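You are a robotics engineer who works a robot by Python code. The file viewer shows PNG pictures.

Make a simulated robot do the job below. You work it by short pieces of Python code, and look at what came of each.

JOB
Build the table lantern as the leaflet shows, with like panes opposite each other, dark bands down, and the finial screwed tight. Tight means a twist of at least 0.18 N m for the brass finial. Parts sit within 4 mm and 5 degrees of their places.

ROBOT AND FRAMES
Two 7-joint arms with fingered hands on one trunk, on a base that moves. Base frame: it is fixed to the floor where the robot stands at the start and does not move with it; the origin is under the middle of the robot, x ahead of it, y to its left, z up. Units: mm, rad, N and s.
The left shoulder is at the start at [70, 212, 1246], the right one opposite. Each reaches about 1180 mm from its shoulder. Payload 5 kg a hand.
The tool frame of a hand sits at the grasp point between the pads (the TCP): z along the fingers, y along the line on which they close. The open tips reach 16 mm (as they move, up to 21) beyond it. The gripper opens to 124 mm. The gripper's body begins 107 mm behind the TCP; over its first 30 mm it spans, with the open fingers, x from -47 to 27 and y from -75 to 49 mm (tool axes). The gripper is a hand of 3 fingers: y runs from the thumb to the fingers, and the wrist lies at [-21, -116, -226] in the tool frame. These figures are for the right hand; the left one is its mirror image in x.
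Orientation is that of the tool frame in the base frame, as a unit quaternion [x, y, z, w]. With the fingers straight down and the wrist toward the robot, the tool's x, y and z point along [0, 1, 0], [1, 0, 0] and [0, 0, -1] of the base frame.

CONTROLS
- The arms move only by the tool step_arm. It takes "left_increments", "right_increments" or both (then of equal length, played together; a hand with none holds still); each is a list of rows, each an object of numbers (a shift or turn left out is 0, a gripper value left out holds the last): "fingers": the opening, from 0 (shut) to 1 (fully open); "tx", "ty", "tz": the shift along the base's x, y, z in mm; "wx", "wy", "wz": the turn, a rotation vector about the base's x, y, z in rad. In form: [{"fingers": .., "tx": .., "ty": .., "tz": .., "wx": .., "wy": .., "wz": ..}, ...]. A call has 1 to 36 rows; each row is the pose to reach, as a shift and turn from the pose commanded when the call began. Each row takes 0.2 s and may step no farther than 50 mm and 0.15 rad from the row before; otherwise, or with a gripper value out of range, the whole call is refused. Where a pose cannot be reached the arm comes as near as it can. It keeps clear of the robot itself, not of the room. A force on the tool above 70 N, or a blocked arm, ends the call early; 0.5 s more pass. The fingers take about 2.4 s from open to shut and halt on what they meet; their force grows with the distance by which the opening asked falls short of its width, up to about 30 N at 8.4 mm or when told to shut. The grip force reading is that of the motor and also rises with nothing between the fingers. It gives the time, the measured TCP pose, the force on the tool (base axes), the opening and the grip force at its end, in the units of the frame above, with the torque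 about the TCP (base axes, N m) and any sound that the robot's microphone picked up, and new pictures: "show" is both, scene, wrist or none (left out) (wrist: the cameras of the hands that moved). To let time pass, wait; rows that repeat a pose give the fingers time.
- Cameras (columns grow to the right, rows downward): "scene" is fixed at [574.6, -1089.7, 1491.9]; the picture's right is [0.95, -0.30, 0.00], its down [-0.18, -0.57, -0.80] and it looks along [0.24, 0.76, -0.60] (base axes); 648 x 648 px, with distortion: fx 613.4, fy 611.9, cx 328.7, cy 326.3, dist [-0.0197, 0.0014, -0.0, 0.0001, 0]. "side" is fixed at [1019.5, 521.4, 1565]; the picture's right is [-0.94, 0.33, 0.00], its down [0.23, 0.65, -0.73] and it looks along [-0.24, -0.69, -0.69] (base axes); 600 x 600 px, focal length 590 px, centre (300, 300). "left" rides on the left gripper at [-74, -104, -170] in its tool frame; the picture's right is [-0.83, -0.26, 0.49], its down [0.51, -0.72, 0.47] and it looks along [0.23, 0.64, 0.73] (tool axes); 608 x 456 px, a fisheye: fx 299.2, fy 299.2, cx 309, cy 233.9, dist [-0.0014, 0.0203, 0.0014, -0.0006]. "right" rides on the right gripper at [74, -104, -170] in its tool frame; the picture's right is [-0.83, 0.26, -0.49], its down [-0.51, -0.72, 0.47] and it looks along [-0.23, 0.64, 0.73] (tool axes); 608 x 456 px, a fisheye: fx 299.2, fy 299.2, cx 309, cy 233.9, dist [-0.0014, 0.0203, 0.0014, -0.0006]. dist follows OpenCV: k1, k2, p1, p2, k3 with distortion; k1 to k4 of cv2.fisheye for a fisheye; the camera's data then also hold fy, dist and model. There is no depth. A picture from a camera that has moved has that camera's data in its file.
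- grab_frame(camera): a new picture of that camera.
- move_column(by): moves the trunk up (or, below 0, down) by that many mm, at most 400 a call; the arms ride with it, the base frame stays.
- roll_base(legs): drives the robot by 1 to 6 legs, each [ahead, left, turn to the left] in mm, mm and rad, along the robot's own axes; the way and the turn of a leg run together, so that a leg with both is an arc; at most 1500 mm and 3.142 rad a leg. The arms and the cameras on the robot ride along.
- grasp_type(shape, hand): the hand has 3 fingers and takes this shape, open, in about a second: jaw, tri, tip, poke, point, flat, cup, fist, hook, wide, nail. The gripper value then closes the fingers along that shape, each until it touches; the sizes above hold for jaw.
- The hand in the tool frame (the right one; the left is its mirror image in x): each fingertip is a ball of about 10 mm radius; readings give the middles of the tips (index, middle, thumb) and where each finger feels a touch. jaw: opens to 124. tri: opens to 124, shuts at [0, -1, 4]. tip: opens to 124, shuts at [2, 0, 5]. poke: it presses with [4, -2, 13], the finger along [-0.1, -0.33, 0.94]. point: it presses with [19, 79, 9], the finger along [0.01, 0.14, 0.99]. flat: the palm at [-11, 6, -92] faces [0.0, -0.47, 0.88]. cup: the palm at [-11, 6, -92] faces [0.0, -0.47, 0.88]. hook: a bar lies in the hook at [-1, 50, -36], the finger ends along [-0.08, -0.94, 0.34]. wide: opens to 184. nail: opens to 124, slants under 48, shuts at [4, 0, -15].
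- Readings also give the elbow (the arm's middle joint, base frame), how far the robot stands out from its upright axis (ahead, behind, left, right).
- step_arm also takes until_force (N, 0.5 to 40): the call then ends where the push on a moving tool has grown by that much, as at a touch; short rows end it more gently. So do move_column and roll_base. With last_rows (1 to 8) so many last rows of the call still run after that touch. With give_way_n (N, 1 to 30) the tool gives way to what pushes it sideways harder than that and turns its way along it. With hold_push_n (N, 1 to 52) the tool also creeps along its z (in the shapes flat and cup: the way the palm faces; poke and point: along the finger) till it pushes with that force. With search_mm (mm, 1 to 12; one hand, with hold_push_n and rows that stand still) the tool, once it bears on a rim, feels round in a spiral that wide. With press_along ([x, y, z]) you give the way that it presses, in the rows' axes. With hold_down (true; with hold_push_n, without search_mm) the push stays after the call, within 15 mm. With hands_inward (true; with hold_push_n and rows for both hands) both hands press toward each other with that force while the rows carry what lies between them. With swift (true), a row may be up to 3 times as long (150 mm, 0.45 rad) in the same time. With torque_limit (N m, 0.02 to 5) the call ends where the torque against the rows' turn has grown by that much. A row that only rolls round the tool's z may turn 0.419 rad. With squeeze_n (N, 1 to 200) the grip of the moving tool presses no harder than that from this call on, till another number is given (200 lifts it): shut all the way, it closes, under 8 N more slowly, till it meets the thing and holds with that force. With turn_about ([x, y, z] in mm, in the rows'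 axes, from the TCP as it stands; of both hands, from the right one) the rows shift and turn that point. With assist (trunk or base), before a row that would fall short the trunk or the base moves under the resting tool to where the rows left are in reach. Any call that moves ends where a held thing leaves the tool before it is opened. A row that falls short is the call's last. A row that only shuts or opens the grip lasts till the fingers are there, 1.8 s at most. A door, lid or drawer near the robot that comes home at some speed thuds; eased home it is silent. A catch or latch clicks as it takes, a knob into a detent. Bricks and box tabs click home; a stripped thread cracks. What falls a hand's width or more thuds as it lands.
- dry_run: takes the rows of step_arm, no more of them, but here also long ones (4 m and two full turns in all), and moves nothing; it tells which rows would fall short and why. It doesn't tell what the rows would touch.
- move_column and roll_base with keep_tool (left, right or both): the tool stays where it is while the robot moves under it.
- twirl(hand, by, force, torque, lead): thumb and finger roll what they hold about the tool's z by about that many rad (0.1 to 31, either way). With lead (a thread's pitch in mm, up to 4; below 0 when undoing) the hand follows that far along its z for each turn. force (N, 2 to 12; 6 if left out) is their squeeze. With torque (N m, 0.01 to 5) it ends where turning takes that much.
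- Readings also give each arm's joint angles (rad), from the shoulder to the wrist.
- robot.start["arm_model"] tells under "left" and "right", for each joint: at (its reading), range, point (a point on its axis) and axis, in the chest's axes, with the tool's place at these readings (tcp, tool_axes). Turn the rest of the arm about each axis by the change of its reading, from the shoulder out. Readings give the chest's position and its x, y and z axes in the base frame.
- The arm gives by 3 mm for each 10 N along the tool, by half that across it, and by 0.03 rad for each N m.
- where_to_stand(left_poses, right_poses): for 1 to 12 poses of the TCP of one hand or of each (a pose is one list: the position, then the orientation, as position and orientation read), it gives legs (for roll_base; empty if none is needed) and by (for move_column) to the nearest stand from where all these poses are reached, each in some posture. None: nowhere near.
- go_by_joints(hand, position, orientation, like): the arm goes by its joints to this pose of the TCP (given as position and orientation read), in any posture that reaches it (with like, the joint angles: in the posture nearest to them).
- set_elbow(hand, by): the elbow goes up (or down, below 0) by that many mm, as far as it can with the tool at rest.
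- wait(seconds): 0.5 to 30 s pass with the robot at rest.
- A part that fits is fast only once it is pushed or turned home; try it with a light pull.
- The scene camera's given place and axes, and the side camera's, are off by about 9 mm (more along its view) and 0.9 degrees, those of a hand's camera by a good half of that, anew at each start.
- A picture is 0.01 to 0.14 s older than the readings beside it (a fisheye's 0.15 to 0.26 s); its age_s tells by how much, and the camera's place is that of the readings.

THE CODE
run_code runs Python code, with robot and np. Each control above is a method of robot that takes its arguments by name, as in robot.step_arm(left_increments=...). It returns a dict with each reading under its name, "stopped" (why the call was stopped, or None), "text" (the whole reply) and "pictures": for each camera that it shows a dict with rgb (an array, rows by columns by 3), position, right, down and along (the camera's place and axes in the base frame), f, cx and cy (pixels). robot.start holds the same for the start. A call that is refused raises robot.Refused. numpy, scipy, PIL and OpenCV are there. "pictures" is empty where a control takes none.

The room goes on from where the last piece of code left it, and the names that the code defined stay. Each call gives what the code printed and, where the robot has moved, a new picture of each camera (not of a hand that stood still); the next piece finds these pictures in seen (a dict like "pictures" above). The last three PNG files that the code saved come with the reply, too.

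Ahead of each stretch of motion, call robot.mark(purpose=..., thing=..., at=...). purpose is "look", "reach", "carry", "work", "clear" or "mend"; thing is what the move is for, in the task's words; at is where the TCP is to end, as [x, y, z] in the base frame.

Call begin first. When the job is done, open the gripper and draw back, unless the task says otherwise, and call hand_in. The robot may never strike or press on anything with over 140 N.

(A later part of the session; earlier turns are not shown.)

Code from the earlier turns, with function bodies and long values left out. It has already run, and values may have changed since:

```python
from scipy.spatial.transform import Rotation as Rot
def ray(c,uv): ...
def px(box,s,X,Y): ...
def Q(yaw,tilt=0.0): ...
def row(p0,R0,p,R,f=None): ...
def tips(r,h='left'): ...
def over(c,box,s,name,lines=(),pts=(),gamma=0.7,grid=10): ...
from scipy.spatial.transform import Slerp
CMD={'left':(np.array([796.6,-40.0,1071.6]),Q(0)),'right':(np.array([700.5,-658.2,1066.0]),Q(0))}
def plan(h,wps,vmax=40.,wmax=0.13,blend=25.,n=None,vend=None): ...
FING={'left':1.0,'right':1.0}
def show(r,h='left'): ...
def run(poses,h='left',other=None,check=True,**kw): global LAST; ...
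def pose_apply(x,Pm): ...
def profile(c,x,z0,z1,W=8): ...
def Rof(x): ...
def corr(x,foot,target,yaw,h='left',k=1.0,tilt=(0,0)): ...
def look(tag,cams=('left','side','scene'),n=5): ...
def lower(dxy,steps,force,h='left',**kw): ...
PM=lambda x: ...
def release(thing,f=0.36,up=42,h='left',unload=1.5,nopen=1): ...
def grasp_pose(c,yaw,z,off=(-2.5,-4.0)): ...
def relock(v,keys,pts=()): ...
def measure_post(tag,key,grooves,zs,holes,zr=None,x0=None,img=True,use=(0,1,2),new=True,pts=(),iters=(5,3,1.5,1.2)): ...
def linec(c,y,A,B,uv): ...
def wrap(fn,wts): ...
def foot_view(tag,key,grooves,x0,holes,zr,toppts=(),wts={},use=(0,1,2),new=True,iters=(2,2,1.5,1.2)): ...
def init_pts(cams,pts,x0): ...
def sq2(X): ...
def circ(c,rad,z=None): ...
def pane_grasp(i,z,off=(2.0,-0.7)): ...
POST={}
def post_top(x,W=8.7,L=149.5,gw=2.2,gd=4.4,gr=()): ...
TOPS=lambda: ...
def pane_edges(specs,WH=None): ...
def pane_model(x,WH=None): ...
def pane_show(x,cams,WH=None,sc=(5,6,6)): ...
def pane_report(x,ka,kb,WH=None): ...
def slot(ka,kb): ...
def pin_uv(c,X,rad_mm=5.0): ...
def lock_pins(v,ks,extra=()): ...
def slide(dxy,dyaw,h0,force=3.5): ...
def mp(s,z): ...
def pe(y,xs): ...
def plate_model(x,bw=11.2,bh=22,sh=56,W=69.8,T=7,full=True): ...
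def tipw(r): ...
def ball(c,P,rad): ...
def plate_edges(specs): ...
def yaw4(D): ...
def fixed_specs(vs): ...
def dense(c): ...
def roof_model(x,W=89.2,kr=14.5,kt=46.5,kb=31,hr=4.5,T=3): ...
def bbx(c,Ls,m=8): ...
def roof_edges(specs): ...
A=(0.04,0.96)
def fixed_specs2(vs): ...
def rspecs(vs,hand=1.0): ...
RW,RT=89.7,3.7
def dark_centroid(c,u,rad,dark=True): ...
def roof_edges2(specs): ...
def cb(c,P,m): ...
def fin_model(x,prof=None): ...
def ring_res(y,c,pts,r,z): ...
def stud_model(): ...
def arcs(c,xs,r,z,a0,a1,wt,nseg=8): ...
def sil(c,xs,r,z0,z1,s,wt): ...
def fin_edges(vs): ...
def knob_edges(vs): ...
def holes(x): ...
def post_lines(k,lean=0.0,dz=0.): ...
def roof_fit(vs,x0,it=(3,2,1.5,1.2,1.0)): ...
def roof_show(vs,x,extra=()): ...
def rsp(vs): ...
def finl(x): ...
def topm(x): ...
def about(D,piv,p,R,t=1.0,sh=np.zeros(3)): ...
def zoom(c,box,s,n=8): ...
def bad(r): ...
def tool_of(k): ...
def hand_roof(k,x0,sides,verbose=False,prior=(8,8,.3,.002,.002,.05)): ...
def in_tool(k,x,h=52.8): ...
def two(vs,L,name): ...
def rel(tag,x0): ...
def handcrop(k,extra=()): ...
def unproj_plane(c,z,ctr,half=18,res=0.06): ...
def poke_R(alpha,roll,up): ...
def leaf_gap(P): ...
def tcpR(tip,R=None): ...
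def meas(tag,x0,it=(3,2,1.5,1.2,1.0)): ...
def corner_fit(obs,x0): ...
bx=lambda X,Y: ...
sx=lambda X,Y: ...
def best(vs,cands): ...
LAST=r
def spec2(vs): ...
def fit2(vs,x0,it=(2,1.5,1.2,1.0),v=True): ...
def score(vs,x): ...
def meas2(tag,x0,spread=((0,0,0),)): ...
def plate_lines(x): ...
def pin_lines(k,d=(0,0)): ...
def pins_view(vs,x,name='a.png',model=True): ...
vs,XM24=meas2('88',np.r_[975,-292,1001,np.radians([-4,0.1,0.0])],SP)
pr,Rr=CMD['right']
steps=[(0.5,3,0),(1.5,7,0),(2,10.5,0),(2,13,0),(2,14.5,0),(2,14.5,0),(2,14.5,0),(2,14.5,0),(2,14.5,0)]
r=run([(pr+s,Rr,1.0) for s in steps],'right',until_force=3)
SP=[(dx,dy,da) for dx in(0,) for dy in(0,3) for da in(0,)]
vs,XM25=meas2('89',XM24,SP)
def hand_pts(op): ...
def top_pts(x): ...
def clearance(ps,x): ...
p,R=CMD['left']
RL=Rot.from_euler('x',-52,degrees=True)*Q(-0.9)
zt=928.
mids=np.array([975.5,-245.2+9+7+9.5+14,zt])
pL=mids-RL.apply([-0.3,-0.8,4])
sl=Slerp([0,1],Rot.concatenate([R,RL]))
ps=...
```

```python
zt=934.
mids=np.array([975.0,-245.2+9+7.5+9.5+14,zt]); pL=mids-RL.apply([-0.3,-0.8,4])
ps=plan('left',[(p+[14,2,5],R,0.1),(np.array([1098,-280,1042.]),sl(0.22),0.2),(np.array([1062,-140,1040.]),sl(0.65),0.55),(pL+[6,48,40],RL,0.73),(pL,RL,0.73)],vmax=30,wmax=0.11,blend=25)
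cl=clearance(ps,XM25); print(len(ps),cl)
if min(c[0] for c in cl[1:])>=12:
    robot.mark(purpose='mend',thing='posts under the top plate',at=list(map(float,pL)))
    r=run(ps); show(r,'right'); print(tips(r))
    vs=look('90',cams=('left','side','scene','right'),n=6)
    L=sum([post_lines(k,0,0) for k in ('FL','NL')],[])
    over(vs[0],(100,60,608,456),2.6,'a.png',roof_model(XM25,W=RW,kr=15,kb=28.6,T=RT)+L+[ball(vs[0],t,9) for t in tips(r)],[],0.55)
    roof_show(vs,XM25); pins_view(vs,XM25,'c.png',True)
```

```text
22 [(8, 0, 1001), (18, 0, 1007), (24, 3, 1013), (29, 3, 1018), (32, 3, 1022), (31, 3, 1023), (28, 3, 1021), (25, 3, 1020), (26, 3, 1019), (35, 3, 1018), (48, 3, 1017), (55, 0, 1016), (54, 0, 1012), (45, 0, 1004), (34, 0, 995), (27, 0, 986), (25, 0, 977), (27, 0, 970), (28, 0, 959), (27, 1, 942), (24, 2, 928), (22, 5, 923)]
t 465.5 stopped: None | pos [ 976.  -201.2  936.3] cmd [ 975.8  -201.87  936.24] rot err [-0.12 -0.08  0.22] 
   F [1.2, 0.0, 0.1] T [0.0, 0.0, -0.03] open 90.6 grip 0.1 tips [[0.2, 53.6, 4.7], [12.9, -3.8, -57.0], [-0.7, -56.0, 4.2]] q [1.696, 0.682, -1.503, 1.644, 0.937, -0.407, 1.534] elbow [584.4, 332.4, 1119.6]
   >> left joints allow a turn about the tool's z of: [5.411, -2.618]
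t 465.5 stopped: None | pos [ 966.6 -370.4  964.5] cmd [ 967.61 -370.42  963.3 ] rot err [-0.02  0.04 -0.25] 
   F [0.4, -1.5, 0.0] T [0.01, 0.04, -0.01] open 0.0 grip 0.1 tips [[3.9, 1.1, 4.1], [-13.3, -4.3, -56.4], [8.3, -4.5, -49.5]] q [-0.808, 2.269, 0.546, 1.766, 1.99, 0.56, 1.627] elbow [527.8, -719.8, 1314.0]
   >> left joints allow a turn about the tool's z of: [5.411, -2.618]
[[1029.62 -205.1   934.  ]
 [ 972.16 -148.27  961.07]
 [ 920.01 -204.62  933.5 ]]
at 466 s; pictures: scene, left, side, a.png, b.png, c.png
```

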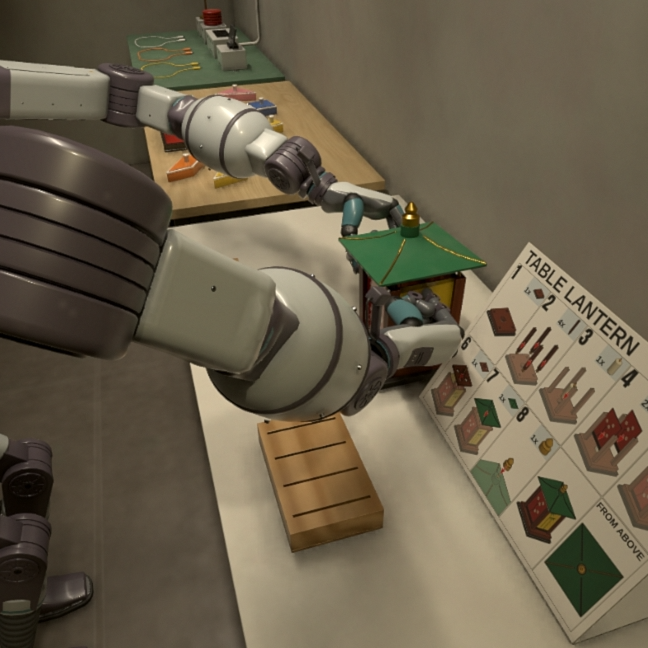

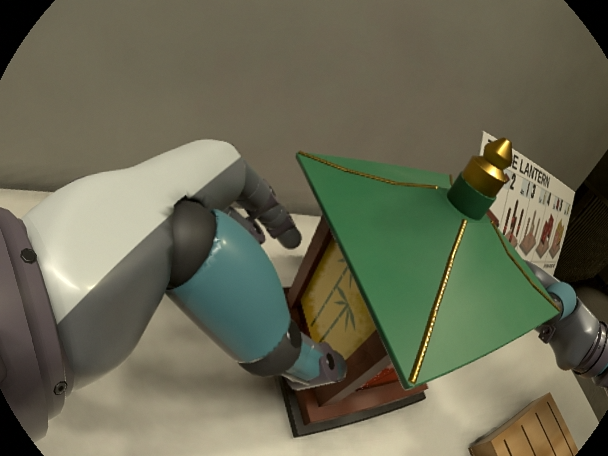

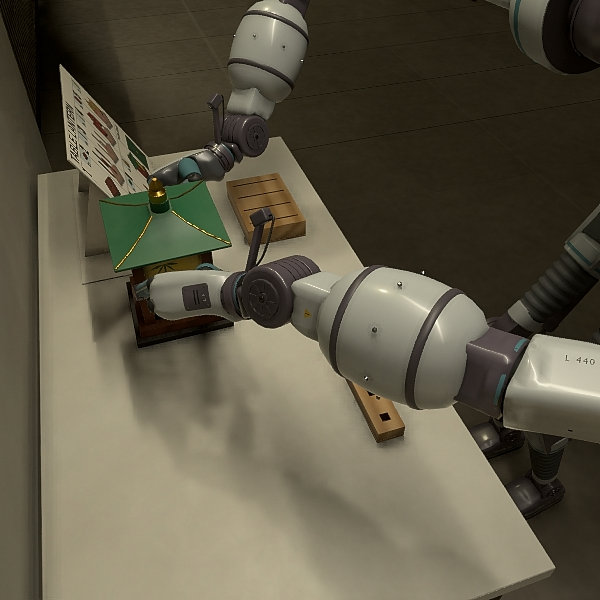

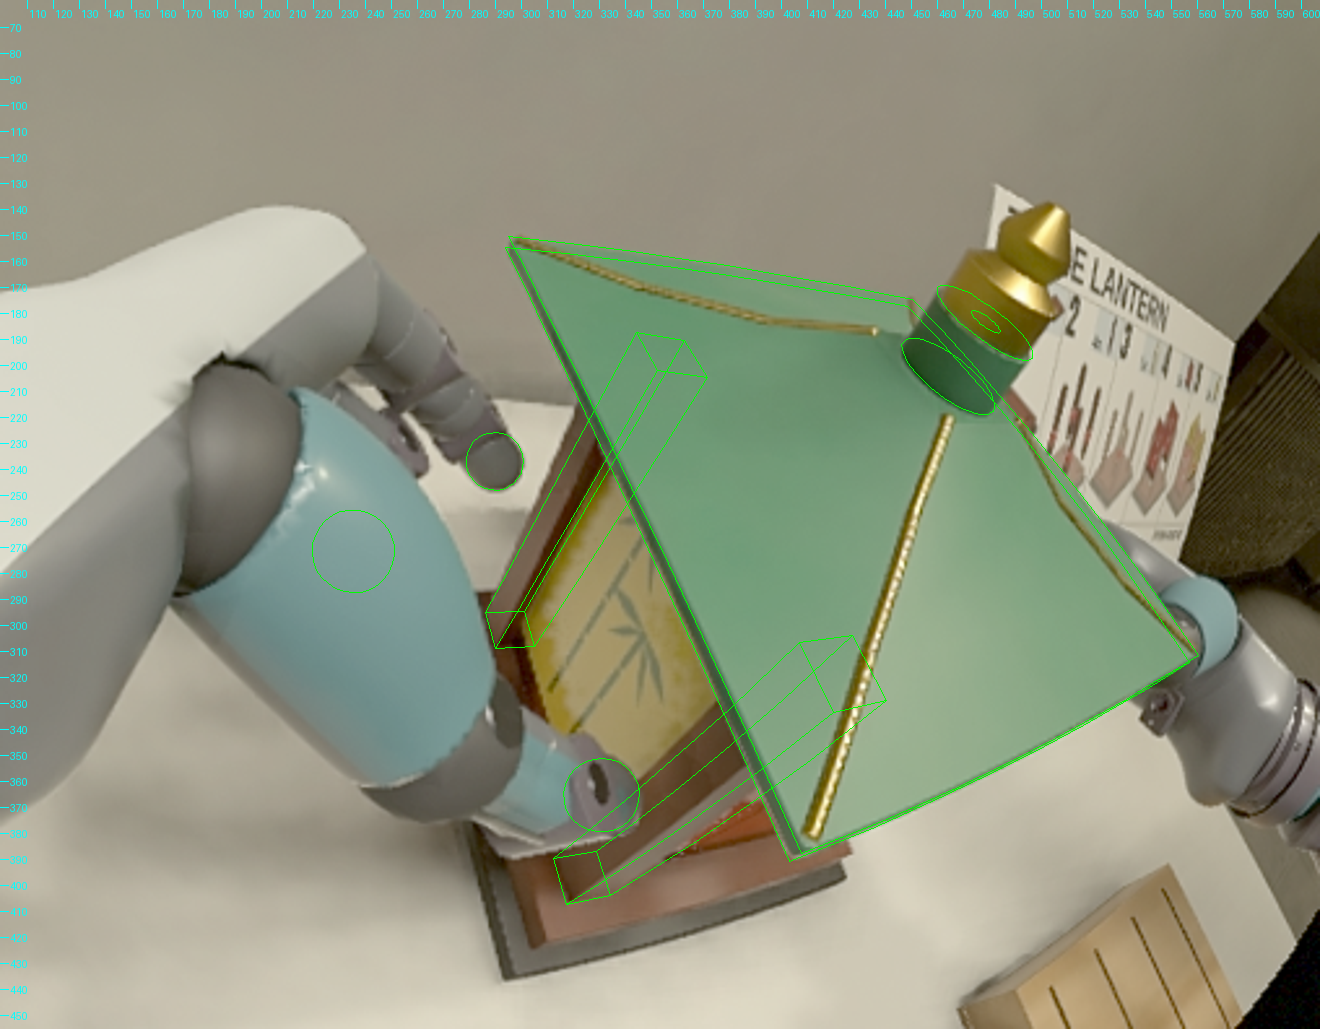

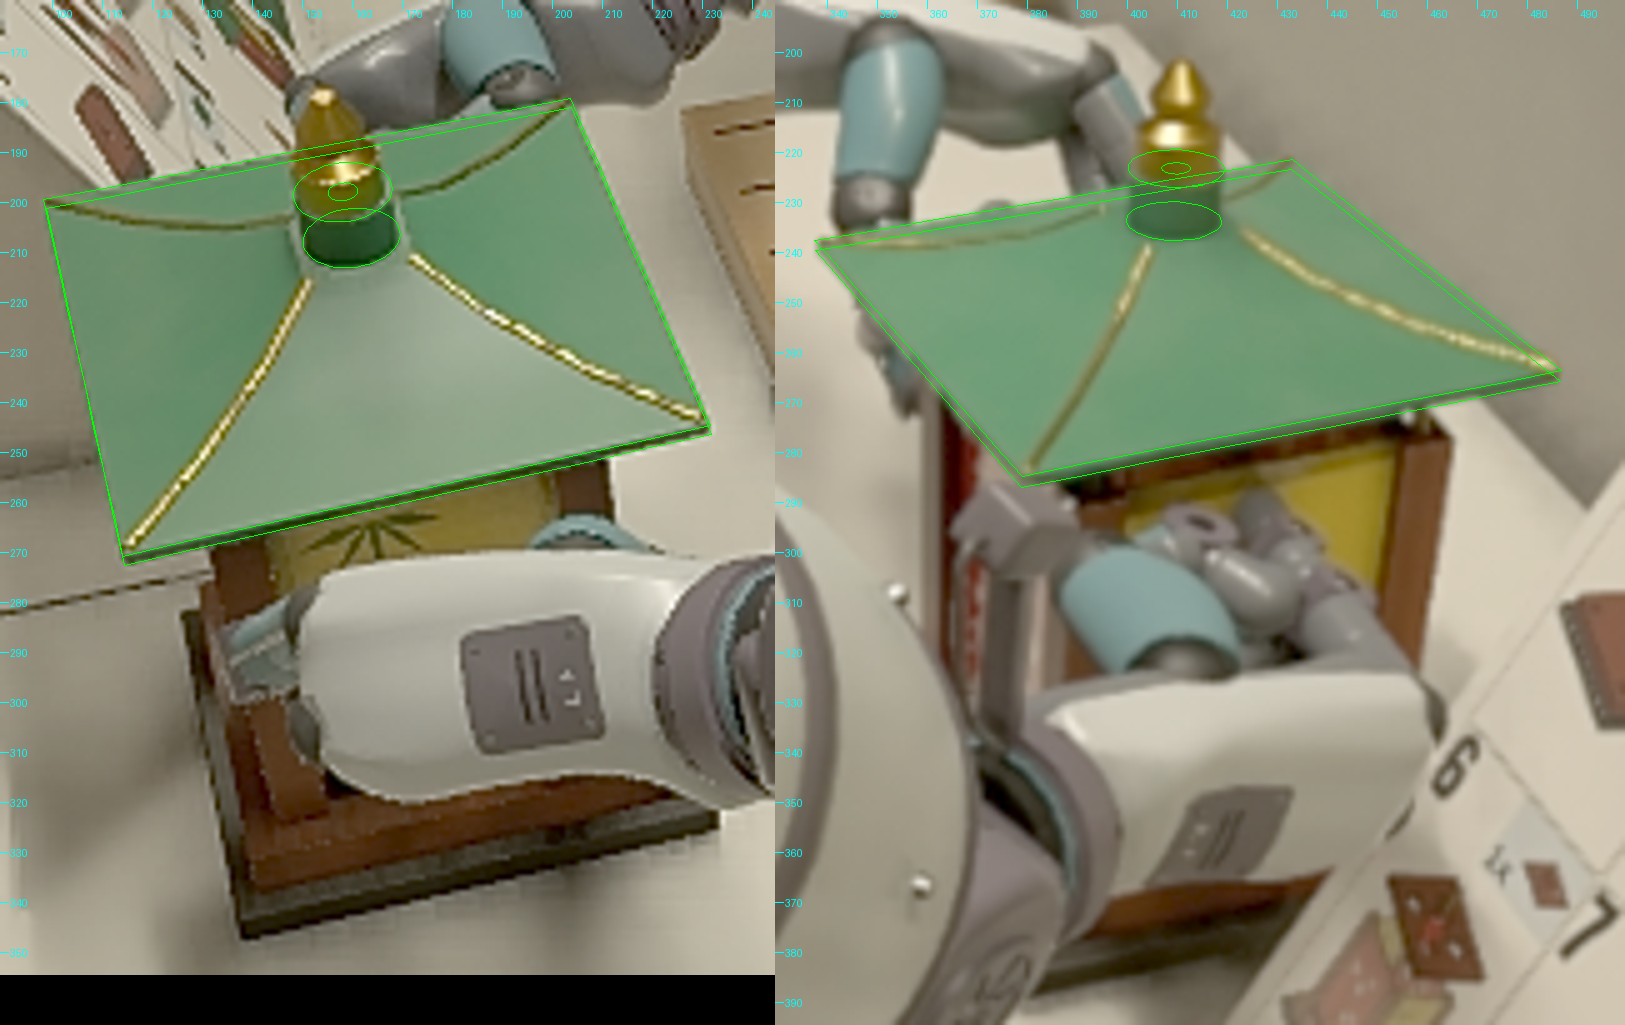

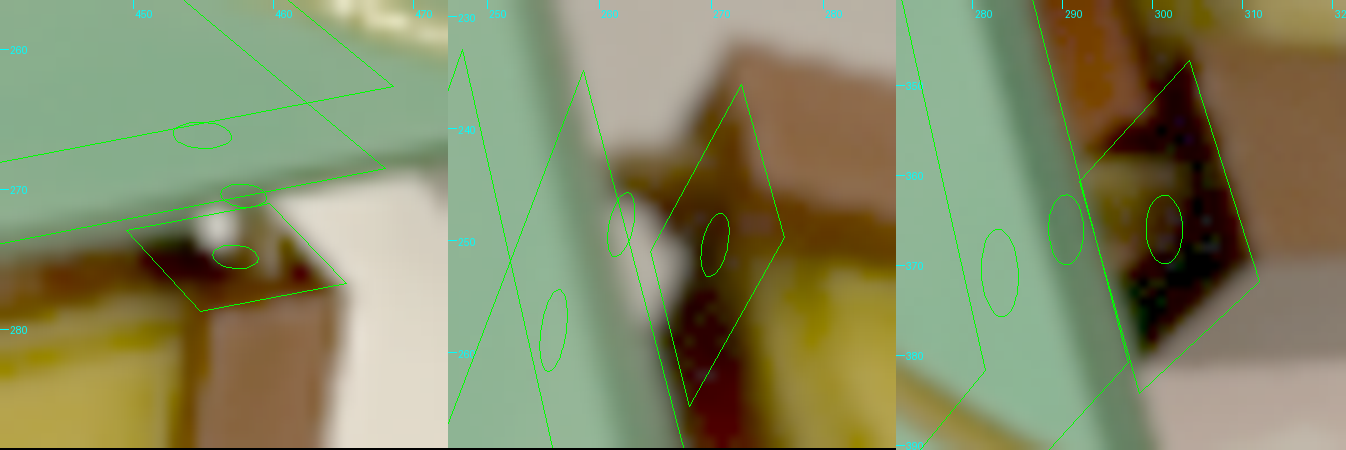

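```python
p,R=CMD['left']
R2=Rot.from_euler('z',-0.9,degrees=True)*R
steps=[3,7,10.5,13,15,17,18.5,19.5,20,20,20,20]
robot.mark(purpose='mend',thing='posts under the top plate',at=list(map(float,p+[0,-20,0])))
r=run([(p+[0,-s,0],R2,FING['left']) for s in steps],until_force=7); print(tips(r),r.get('right_mean force'),r.get('right_touch'))
def spec2(vs): return [(vs[1],{'F':A,'L':A,'R':(0.7,0.96),'N':A},1.0),(vs[2],{'N':(0.3,0.96),'R':(0.3,0.96),'L':(0.04,0.5),'F':(0.04,0.96)},1.0)]
SP=[(0,dy,0) for dy in(-3,0,3)]
try:
    vs,XM26=meas2('91',np.r_[974.8,-297,1001,np.radians([-4,0.1,-0.6])],SP)
    pins_view(vs,XM26,'c.png',True)
except Exception as e: print(e)
```

```text
t 468.6 stopped: None | pos [ 976.  -220.8  935.9] cmd [ 975.8  -221.87  936.24] rot err [-0.08 -0.18 -0.19] 
   F [0.4, 1.5, 0.1] T [0.02, -0.04, 0.0] open 90.2 grip 0.0 tips [[-0.1, 55.6, 4.8], [12.9, -3.8, -57.0], [-0.7, -56.0, 4.2]] q [1.698, 0.649, -1.504, 1.625, 0.951, -0.408, 1.515] elbow [593.9, 319.1, 1117.6]
   >> left_mean force: [0.15, 1.53, -0.29]
   >> left_touch: [[-4.4, 61.3, 14.9], -, [-5.1, -63.8, 14.9]]
   >> left joints allow a turn about the tool's z of: [5.411, -2.618]
[[1031.51 -226.24  933.89]
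 [ 973.33 -167.81  960.7 ]
 [ 919.95 -222.94  933.  ]] [0.23, -1.06, -0.12] [[2.4, 0.5, 13.1], None, None]
scores [np.float64(0.63), np.float64(0.62), np.float64(0.62)]
fit [ 974.43 -297.41 1002.18] tilt/yaw deg [-4.09  0.38  0.93] shape [] | sd [0.11 0.24 0.14] [0.09 0.13 0.12]
  edge res [(0, 23, -0.06, 0.17), (1, 15, -0.8, 0.46), (2, 21, 0.17, 0.26), (3, 24, -0.08, 0.24), (4, 17, 0.17, 0.39), (5, 21, 0.21, 0.2), (6, 21, -0.07, 0.11), (7, 20, 0.1, 0.14)]
FL hole - post top [-1.9  3.5  1.1]
FR hole - post top [1.3 3.6 8.9]
NL hole - post top [-2.2 -0.1  1.9]
NR hole - post top [ 0.8 -0.5  9.9]
at 469 s; pictures: scene, left, side, b.png, a.png, c.png
```

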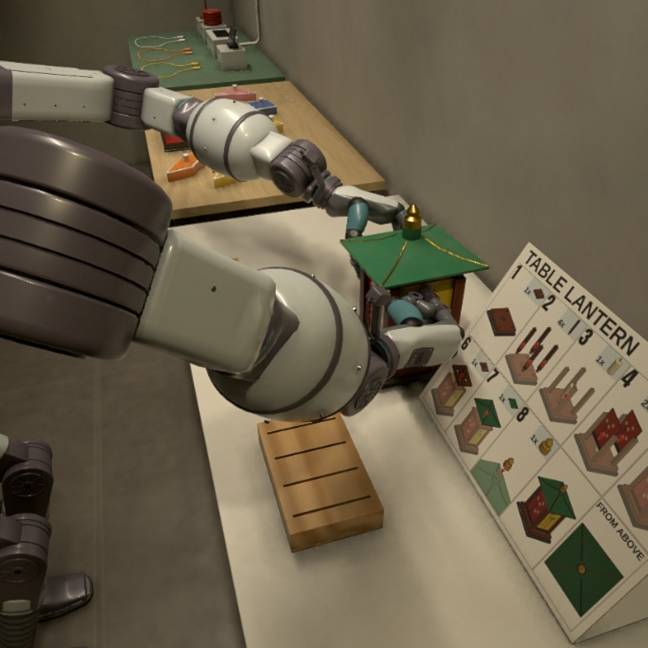

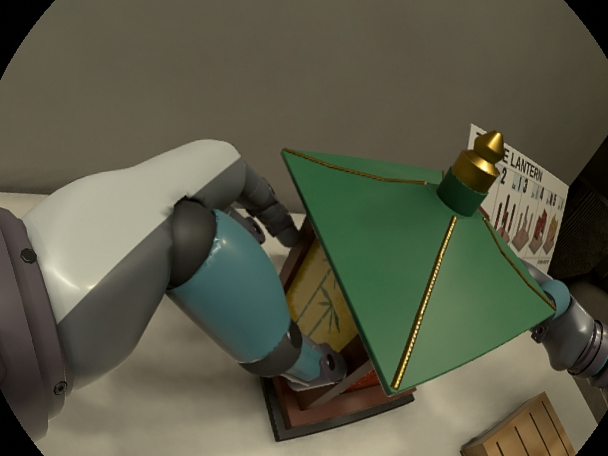

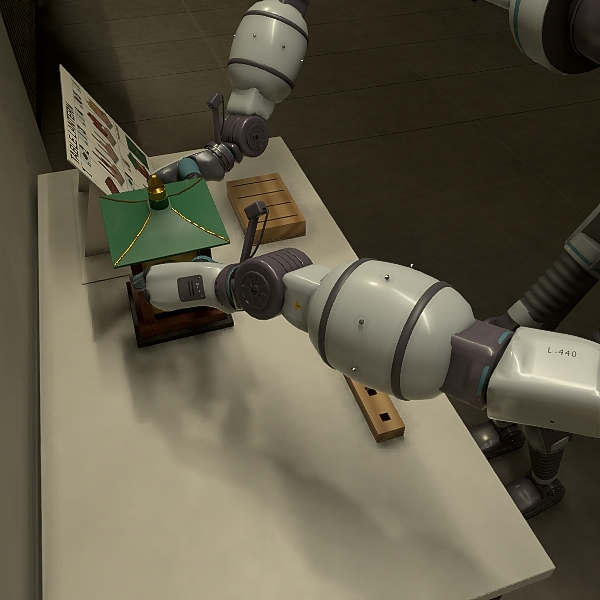

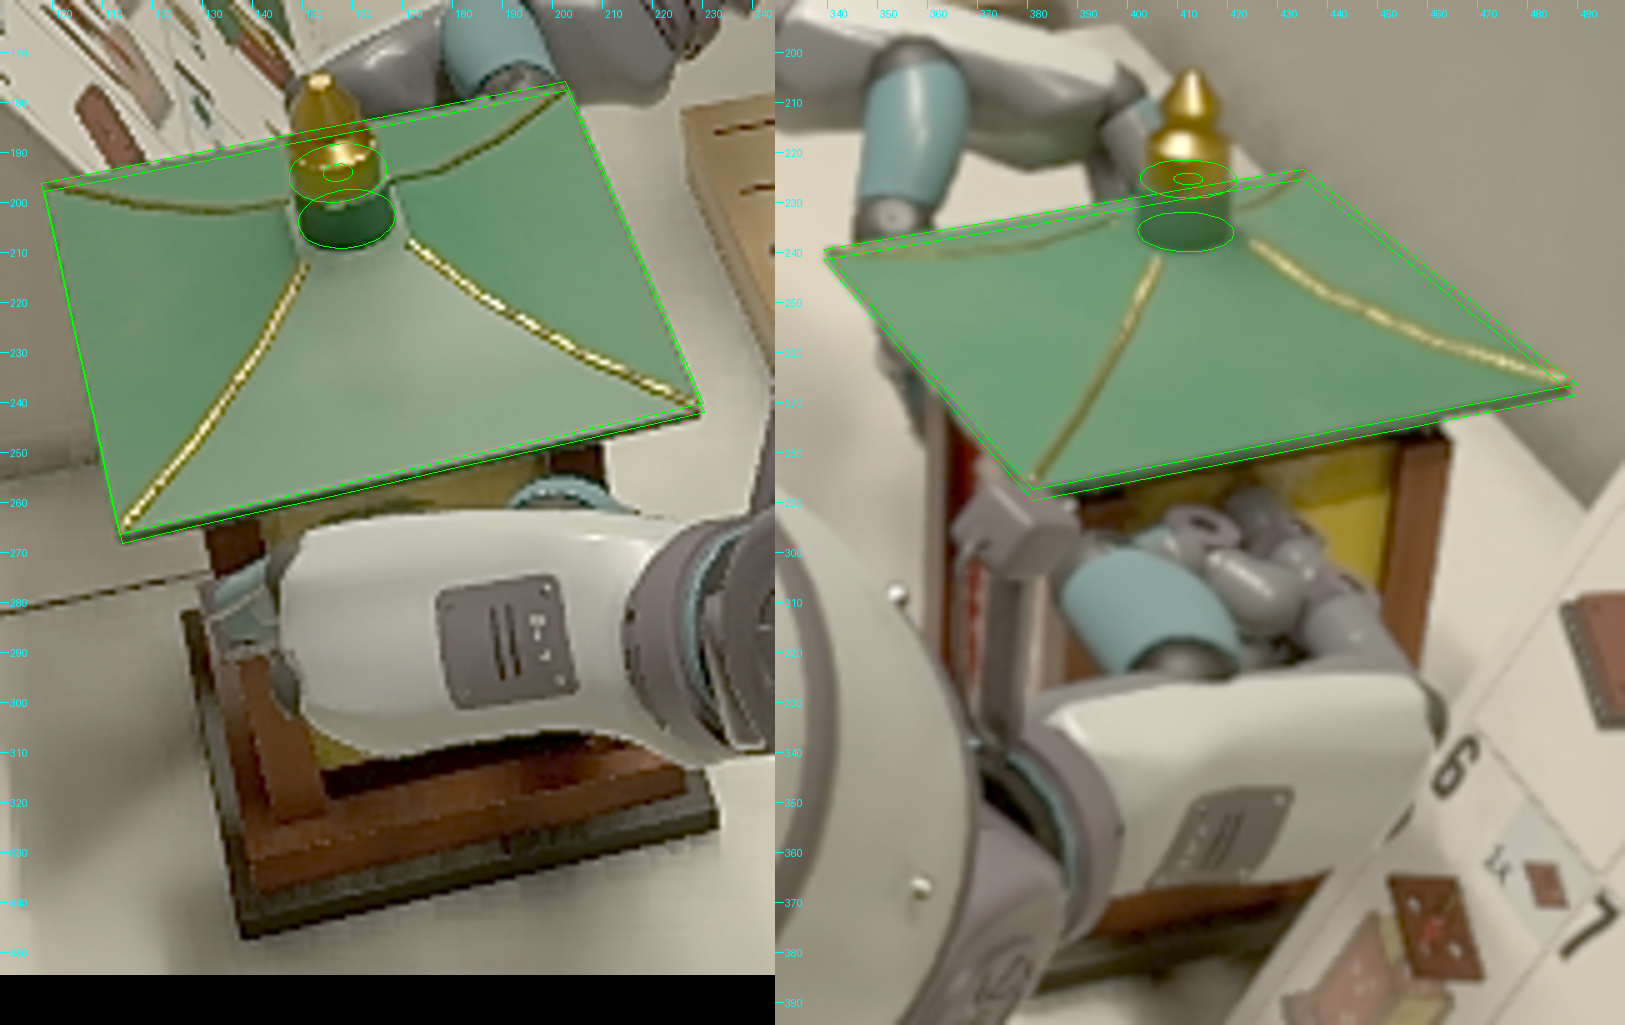

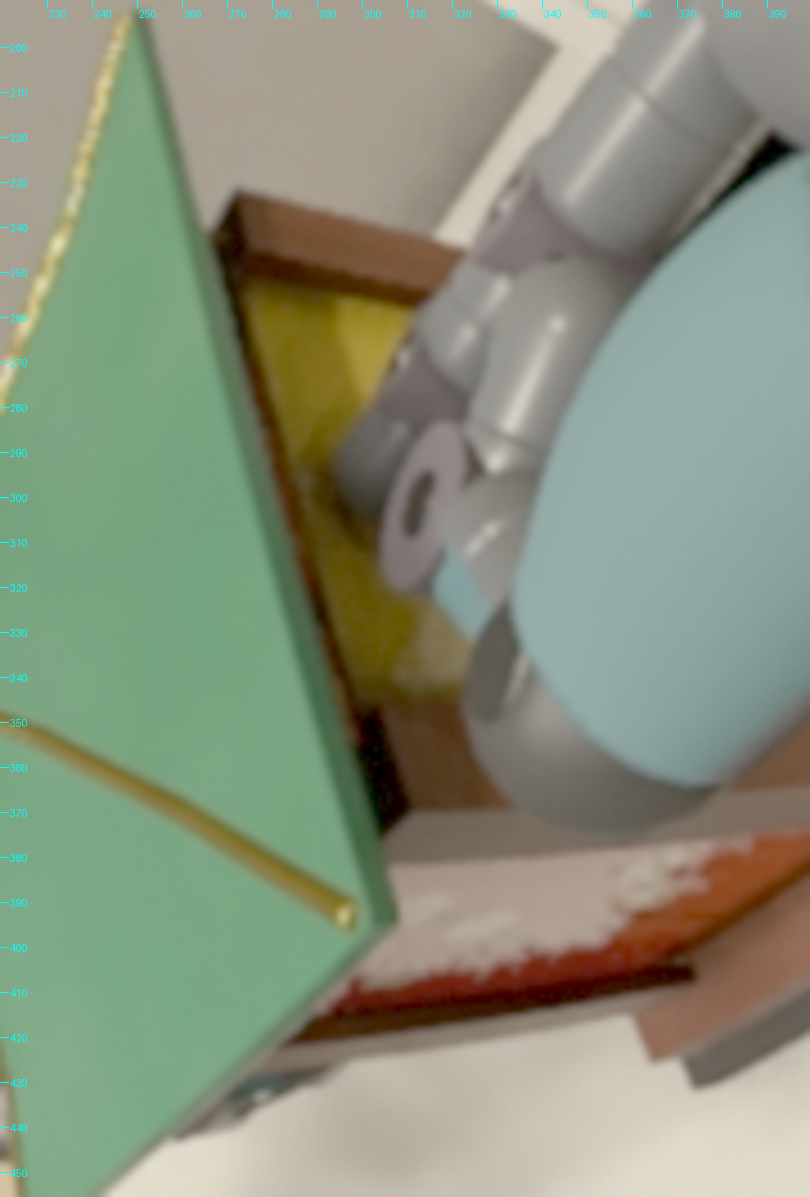

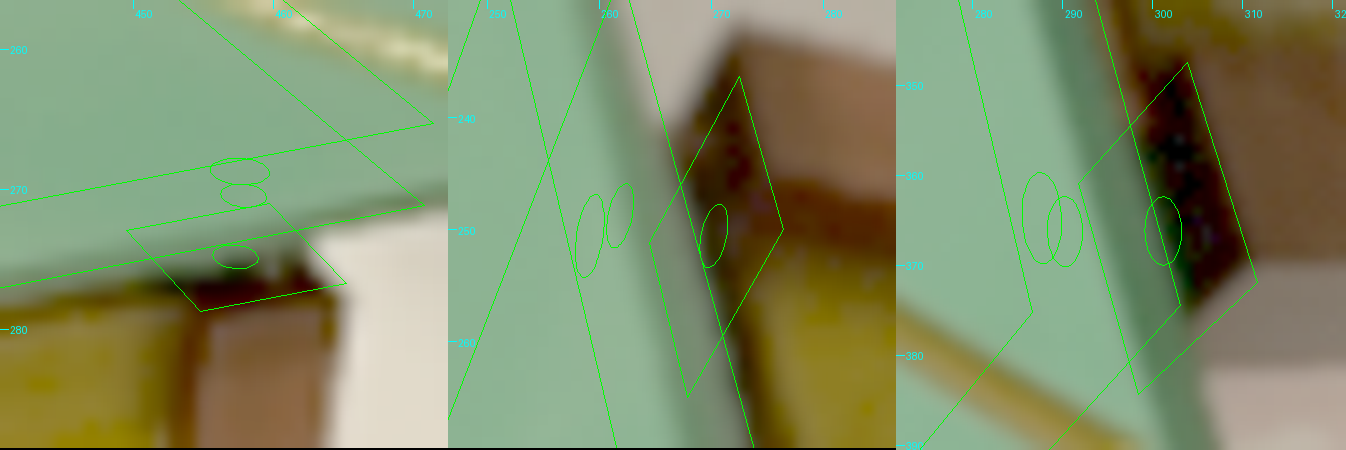

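```python
vs,XM26=meas2('92',np.r_[974.6,-295.8,1001.3,np.radians([-4.1,0.2,0.3])],[(0,0,0),(0,1,0),(0,-1,0),(0,0,0.6)])
# outer top edge corners of the two R posts, scene + right camera
bA=cb(vs[2],POST['FR'][:3]+[0,0,152],16); bB=cb(vs[3],POST['FR'][:3]+[0,0,152],20); bC=cb(vs[3],POST['NR'][:3]+[0,0,152],25)
def on_z(c,uv,z):
    d=ray(c,uv); return c['position']+d*(z-c['position'][2])/d[2]
print('FR post, far outer corner (scene)',on_z(vs[2],px(bA,14,350,295),983)-(POST['FR'][:3]+[8.9,-9.1,149.5]))
print('FR post, near outer corner (scene)',on_z(vs[2],px(bA,14,200,312),983)-(POST['FR'][:3]+[-9.1,-8.9,149.5]))
pins_view(vs,XM26,'c.png',False)
```

```text
scores [np.float64(0.64), np.float64(0.64), np.float64(0.64), np.float64(0.63)]
fit [ 974.53 -297.19 1002.11] tilt/yaw deg [-4.19  0.47  0.92] shape [] | sd [0.1  0.23 0.13] [0.08 0.12 0.12]
  edge res [(0, 23, -0.02, 0.2), (1, 11, -0.85, 0.52), (2, 21, 0.11, 0.25), (3, 24, -0.05, 0.22), (4, 17, 0.15, 0.41), (5, 21, 0.1, 0.18), (6, 21, -0.04, 0.1), (7, 22, 0.04, 0.17)]
FL hole - post top [-1.8  3.6  0.8]
FR hole - post top [1.4 3.8 8.8]
NL hole - post top [-2.1  0.1  1.9]
NR hole - post top [ 0.9 -0.3 10. ]
FR post, far outer corner (scene) [-0.74 -2.35  0.05]
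FR post, near outer corner (scene) [-0.14 -0.31  0.05]
at 469 s; pictures: b.png, a.png, c.png
```

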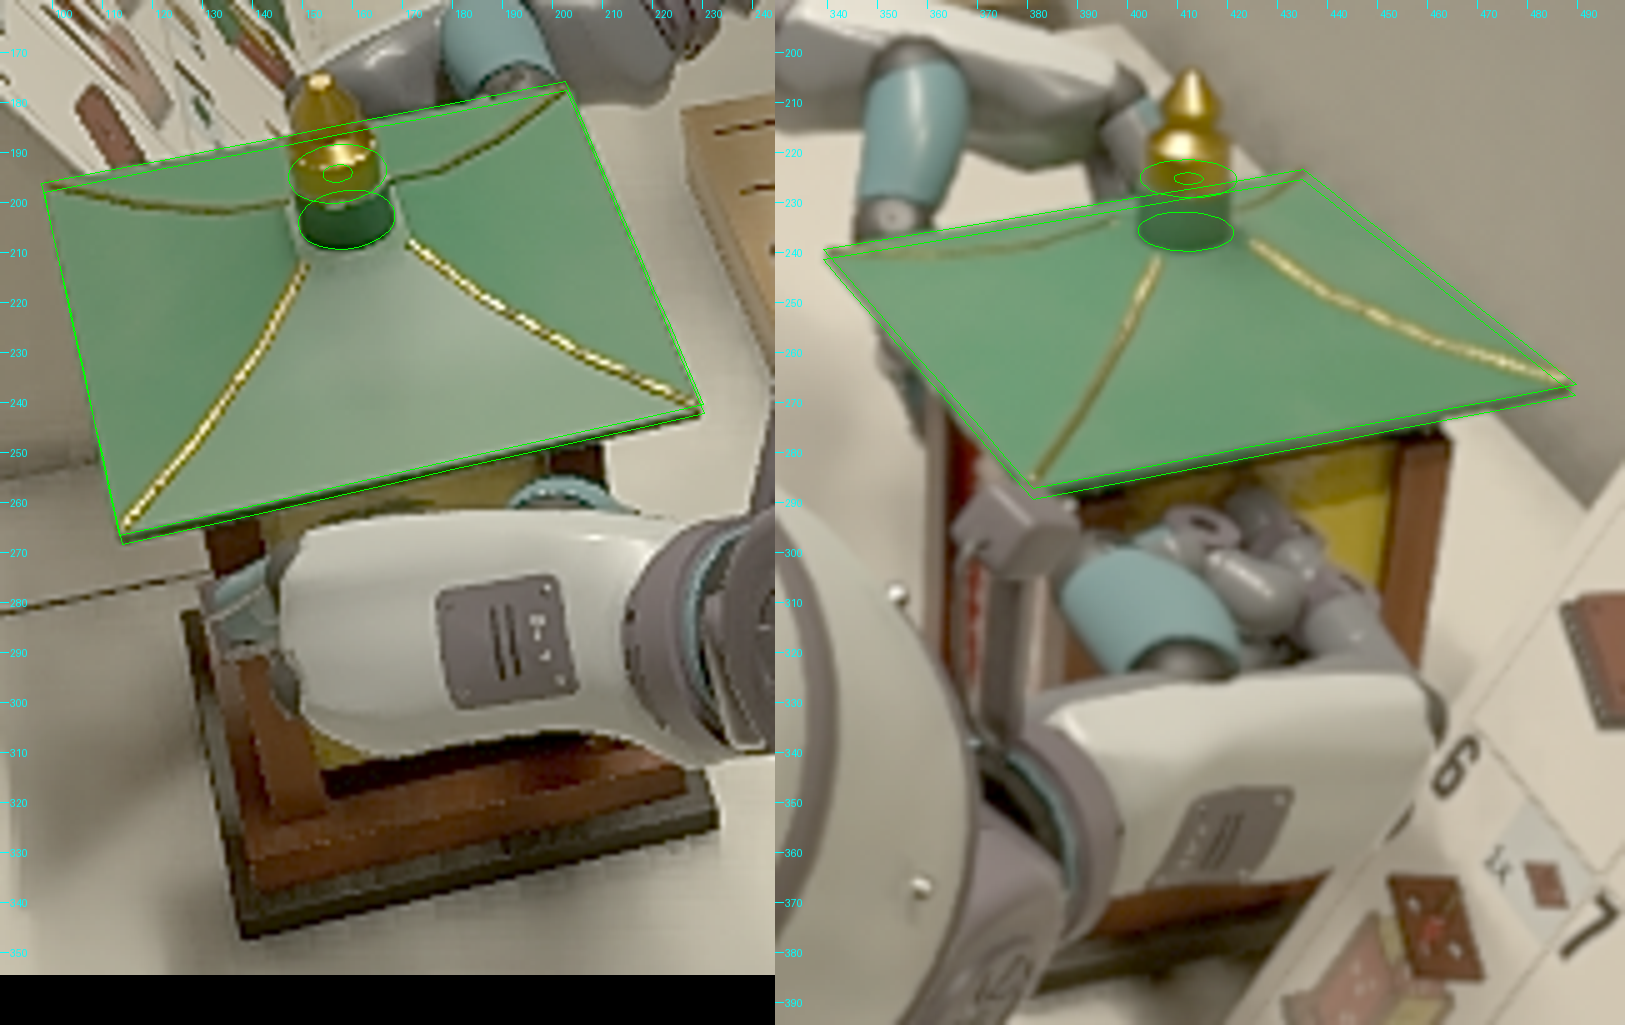

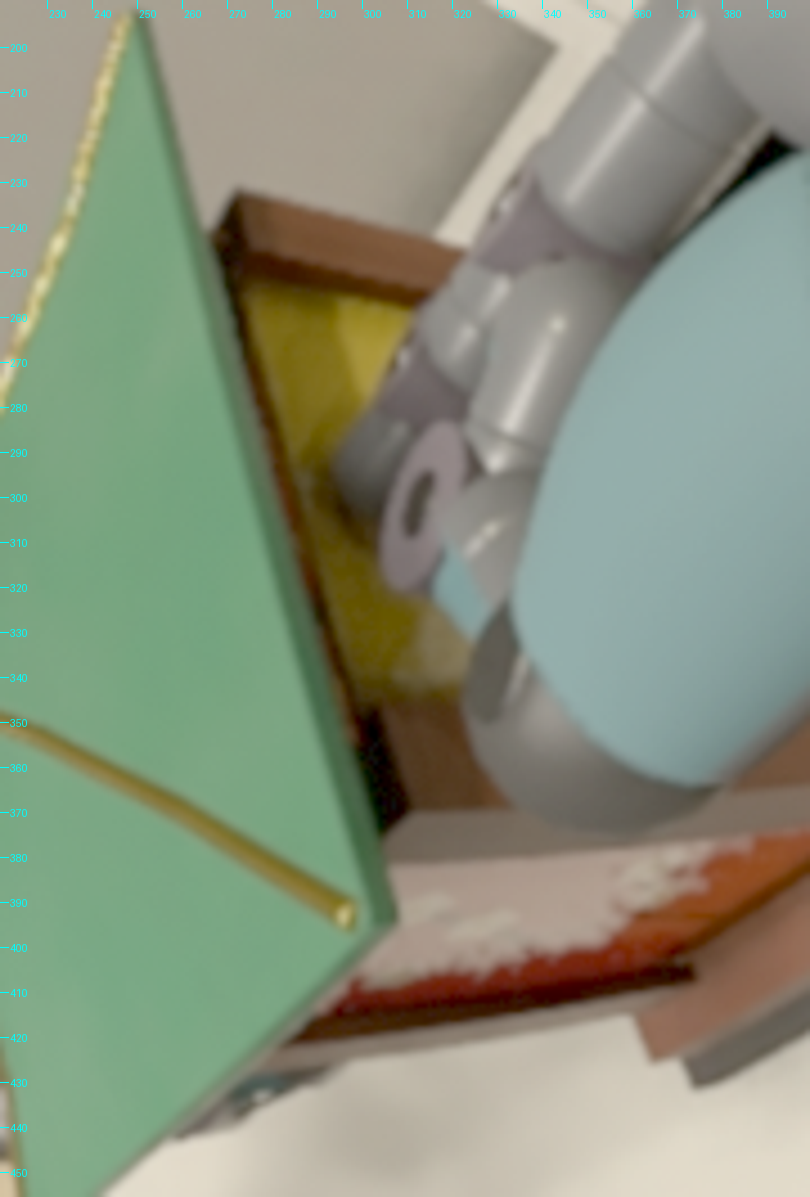

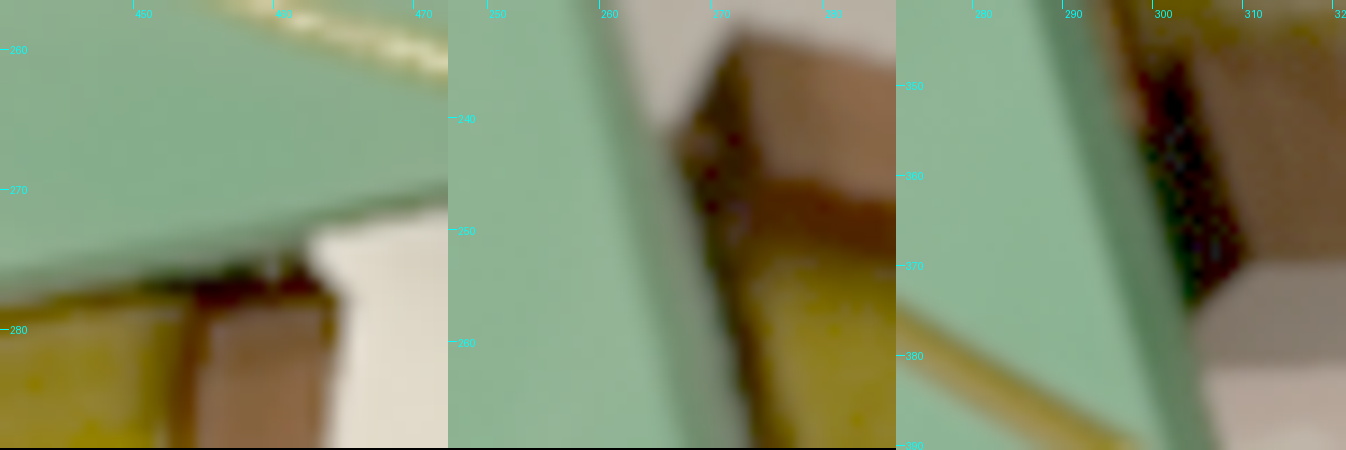

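```python
p,R=CMD['left']
piv=tips(LAST)[2]; D=Rot.from_euler('z',-1.2,degrees=True)
ps=[about(D,piv,p,R,t,sh=[0,-1.3,0])+(FING['left'],) for t in (0.25,0.5,0.75,1,1,1,1,1)]
robot.mark(purpose='mend',thing='top plate onto the pins',at=list(map(float,ps[-1][0])))
r=run(ps,until_force=7); print(tips(r),r.get('right_mean force'),r.get('right_touch'))
vs,XM27=meas2('93',np.r_[974.6,-299.5,1001.3,np.radians([-4.1,0.2,-0.6])],[(0,0,0),(0,1.5,0),(0,-1.5,0)])
xs_=fit2(vs,np.r_[974.6,-300,997.2,0,0,np.radians(-0.8)],it=(2,1.5,1.2),v=False); print('seated hypothesis',xs_[:3],np.degrees(xs_[3:]),score(vs,xs_))
pins_view(vs,XM27,'c.png',False)
```

```text
t 471.1 stopped: None | pos [ 975.2 -222.5  936.4] cmd [ 975.81 -224.34  936.24] rot err [-0.11 -0.21  0.22] 
   F [0.9, 2.1, 0.3] T [0.0, -0.01, 0.1] open 89.0 grip 0.1 tips [[-0.1, 55.6, 4.8], [12.9, -3.8, -57.0], [-0.3, -57.5, 2.7]] q [1.723, 0.644, -1.536, 1.616, 0.977, -0.387, 1.504] elbow [596.9, 317.6, 1124.5]
   >> left_mean force: [0.46, 1.42, 0.15]
   >> left_touch: [[-3.5, 60.4, 14.4], -, -]
   >> left joints allow a turn about the tool's z of: [5.411, -2.793]
[[1030.62 -228.71  934.42]
 [ 973.25 -169.47  961.17]
 [ 917.68 -222.37  934.05]] [0.03, -0.45, 0.2] [[4.1, -3.8, 11.2], None, None]
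scores [np.float64(0.67), np.float64(0.63), np.float64(0.47)]
fit [ 973.74 -302.14  997.52] tilt/yaw deg [ 0.16 -0.01  0.13] shape [] | sd [0.09 0.17 0.1 ] [0.08 0.1  0.1 ]
  edge res [(0, 23, -0.08, 0.31), (1, 21, -0.05, 0.34), (2, 20, 0.03, 0.2), (3, 24, -0.02, 0.13), (4, 22, -0.03, 0.36), (5, 10, 0.14, 0.14), (6, 22, -0.04, 0.17), (7, 23, 0.07, 0.08)]
FL hole - post top [-1.7 -0.8  0.9]
FR hole - post top [-0.1 -1.   0.5]
NL hole - post top [-2.  -2.9  0.9]
NR hole - post top [-0.6 -3.6  0.7]
seated hypothesis [ 973.72 -301.69  997.73] [-0.04  0.13  0.08] 0.6968800710082349
at 471 s; pictures: scene, side, b.png, a.png, c.png
```

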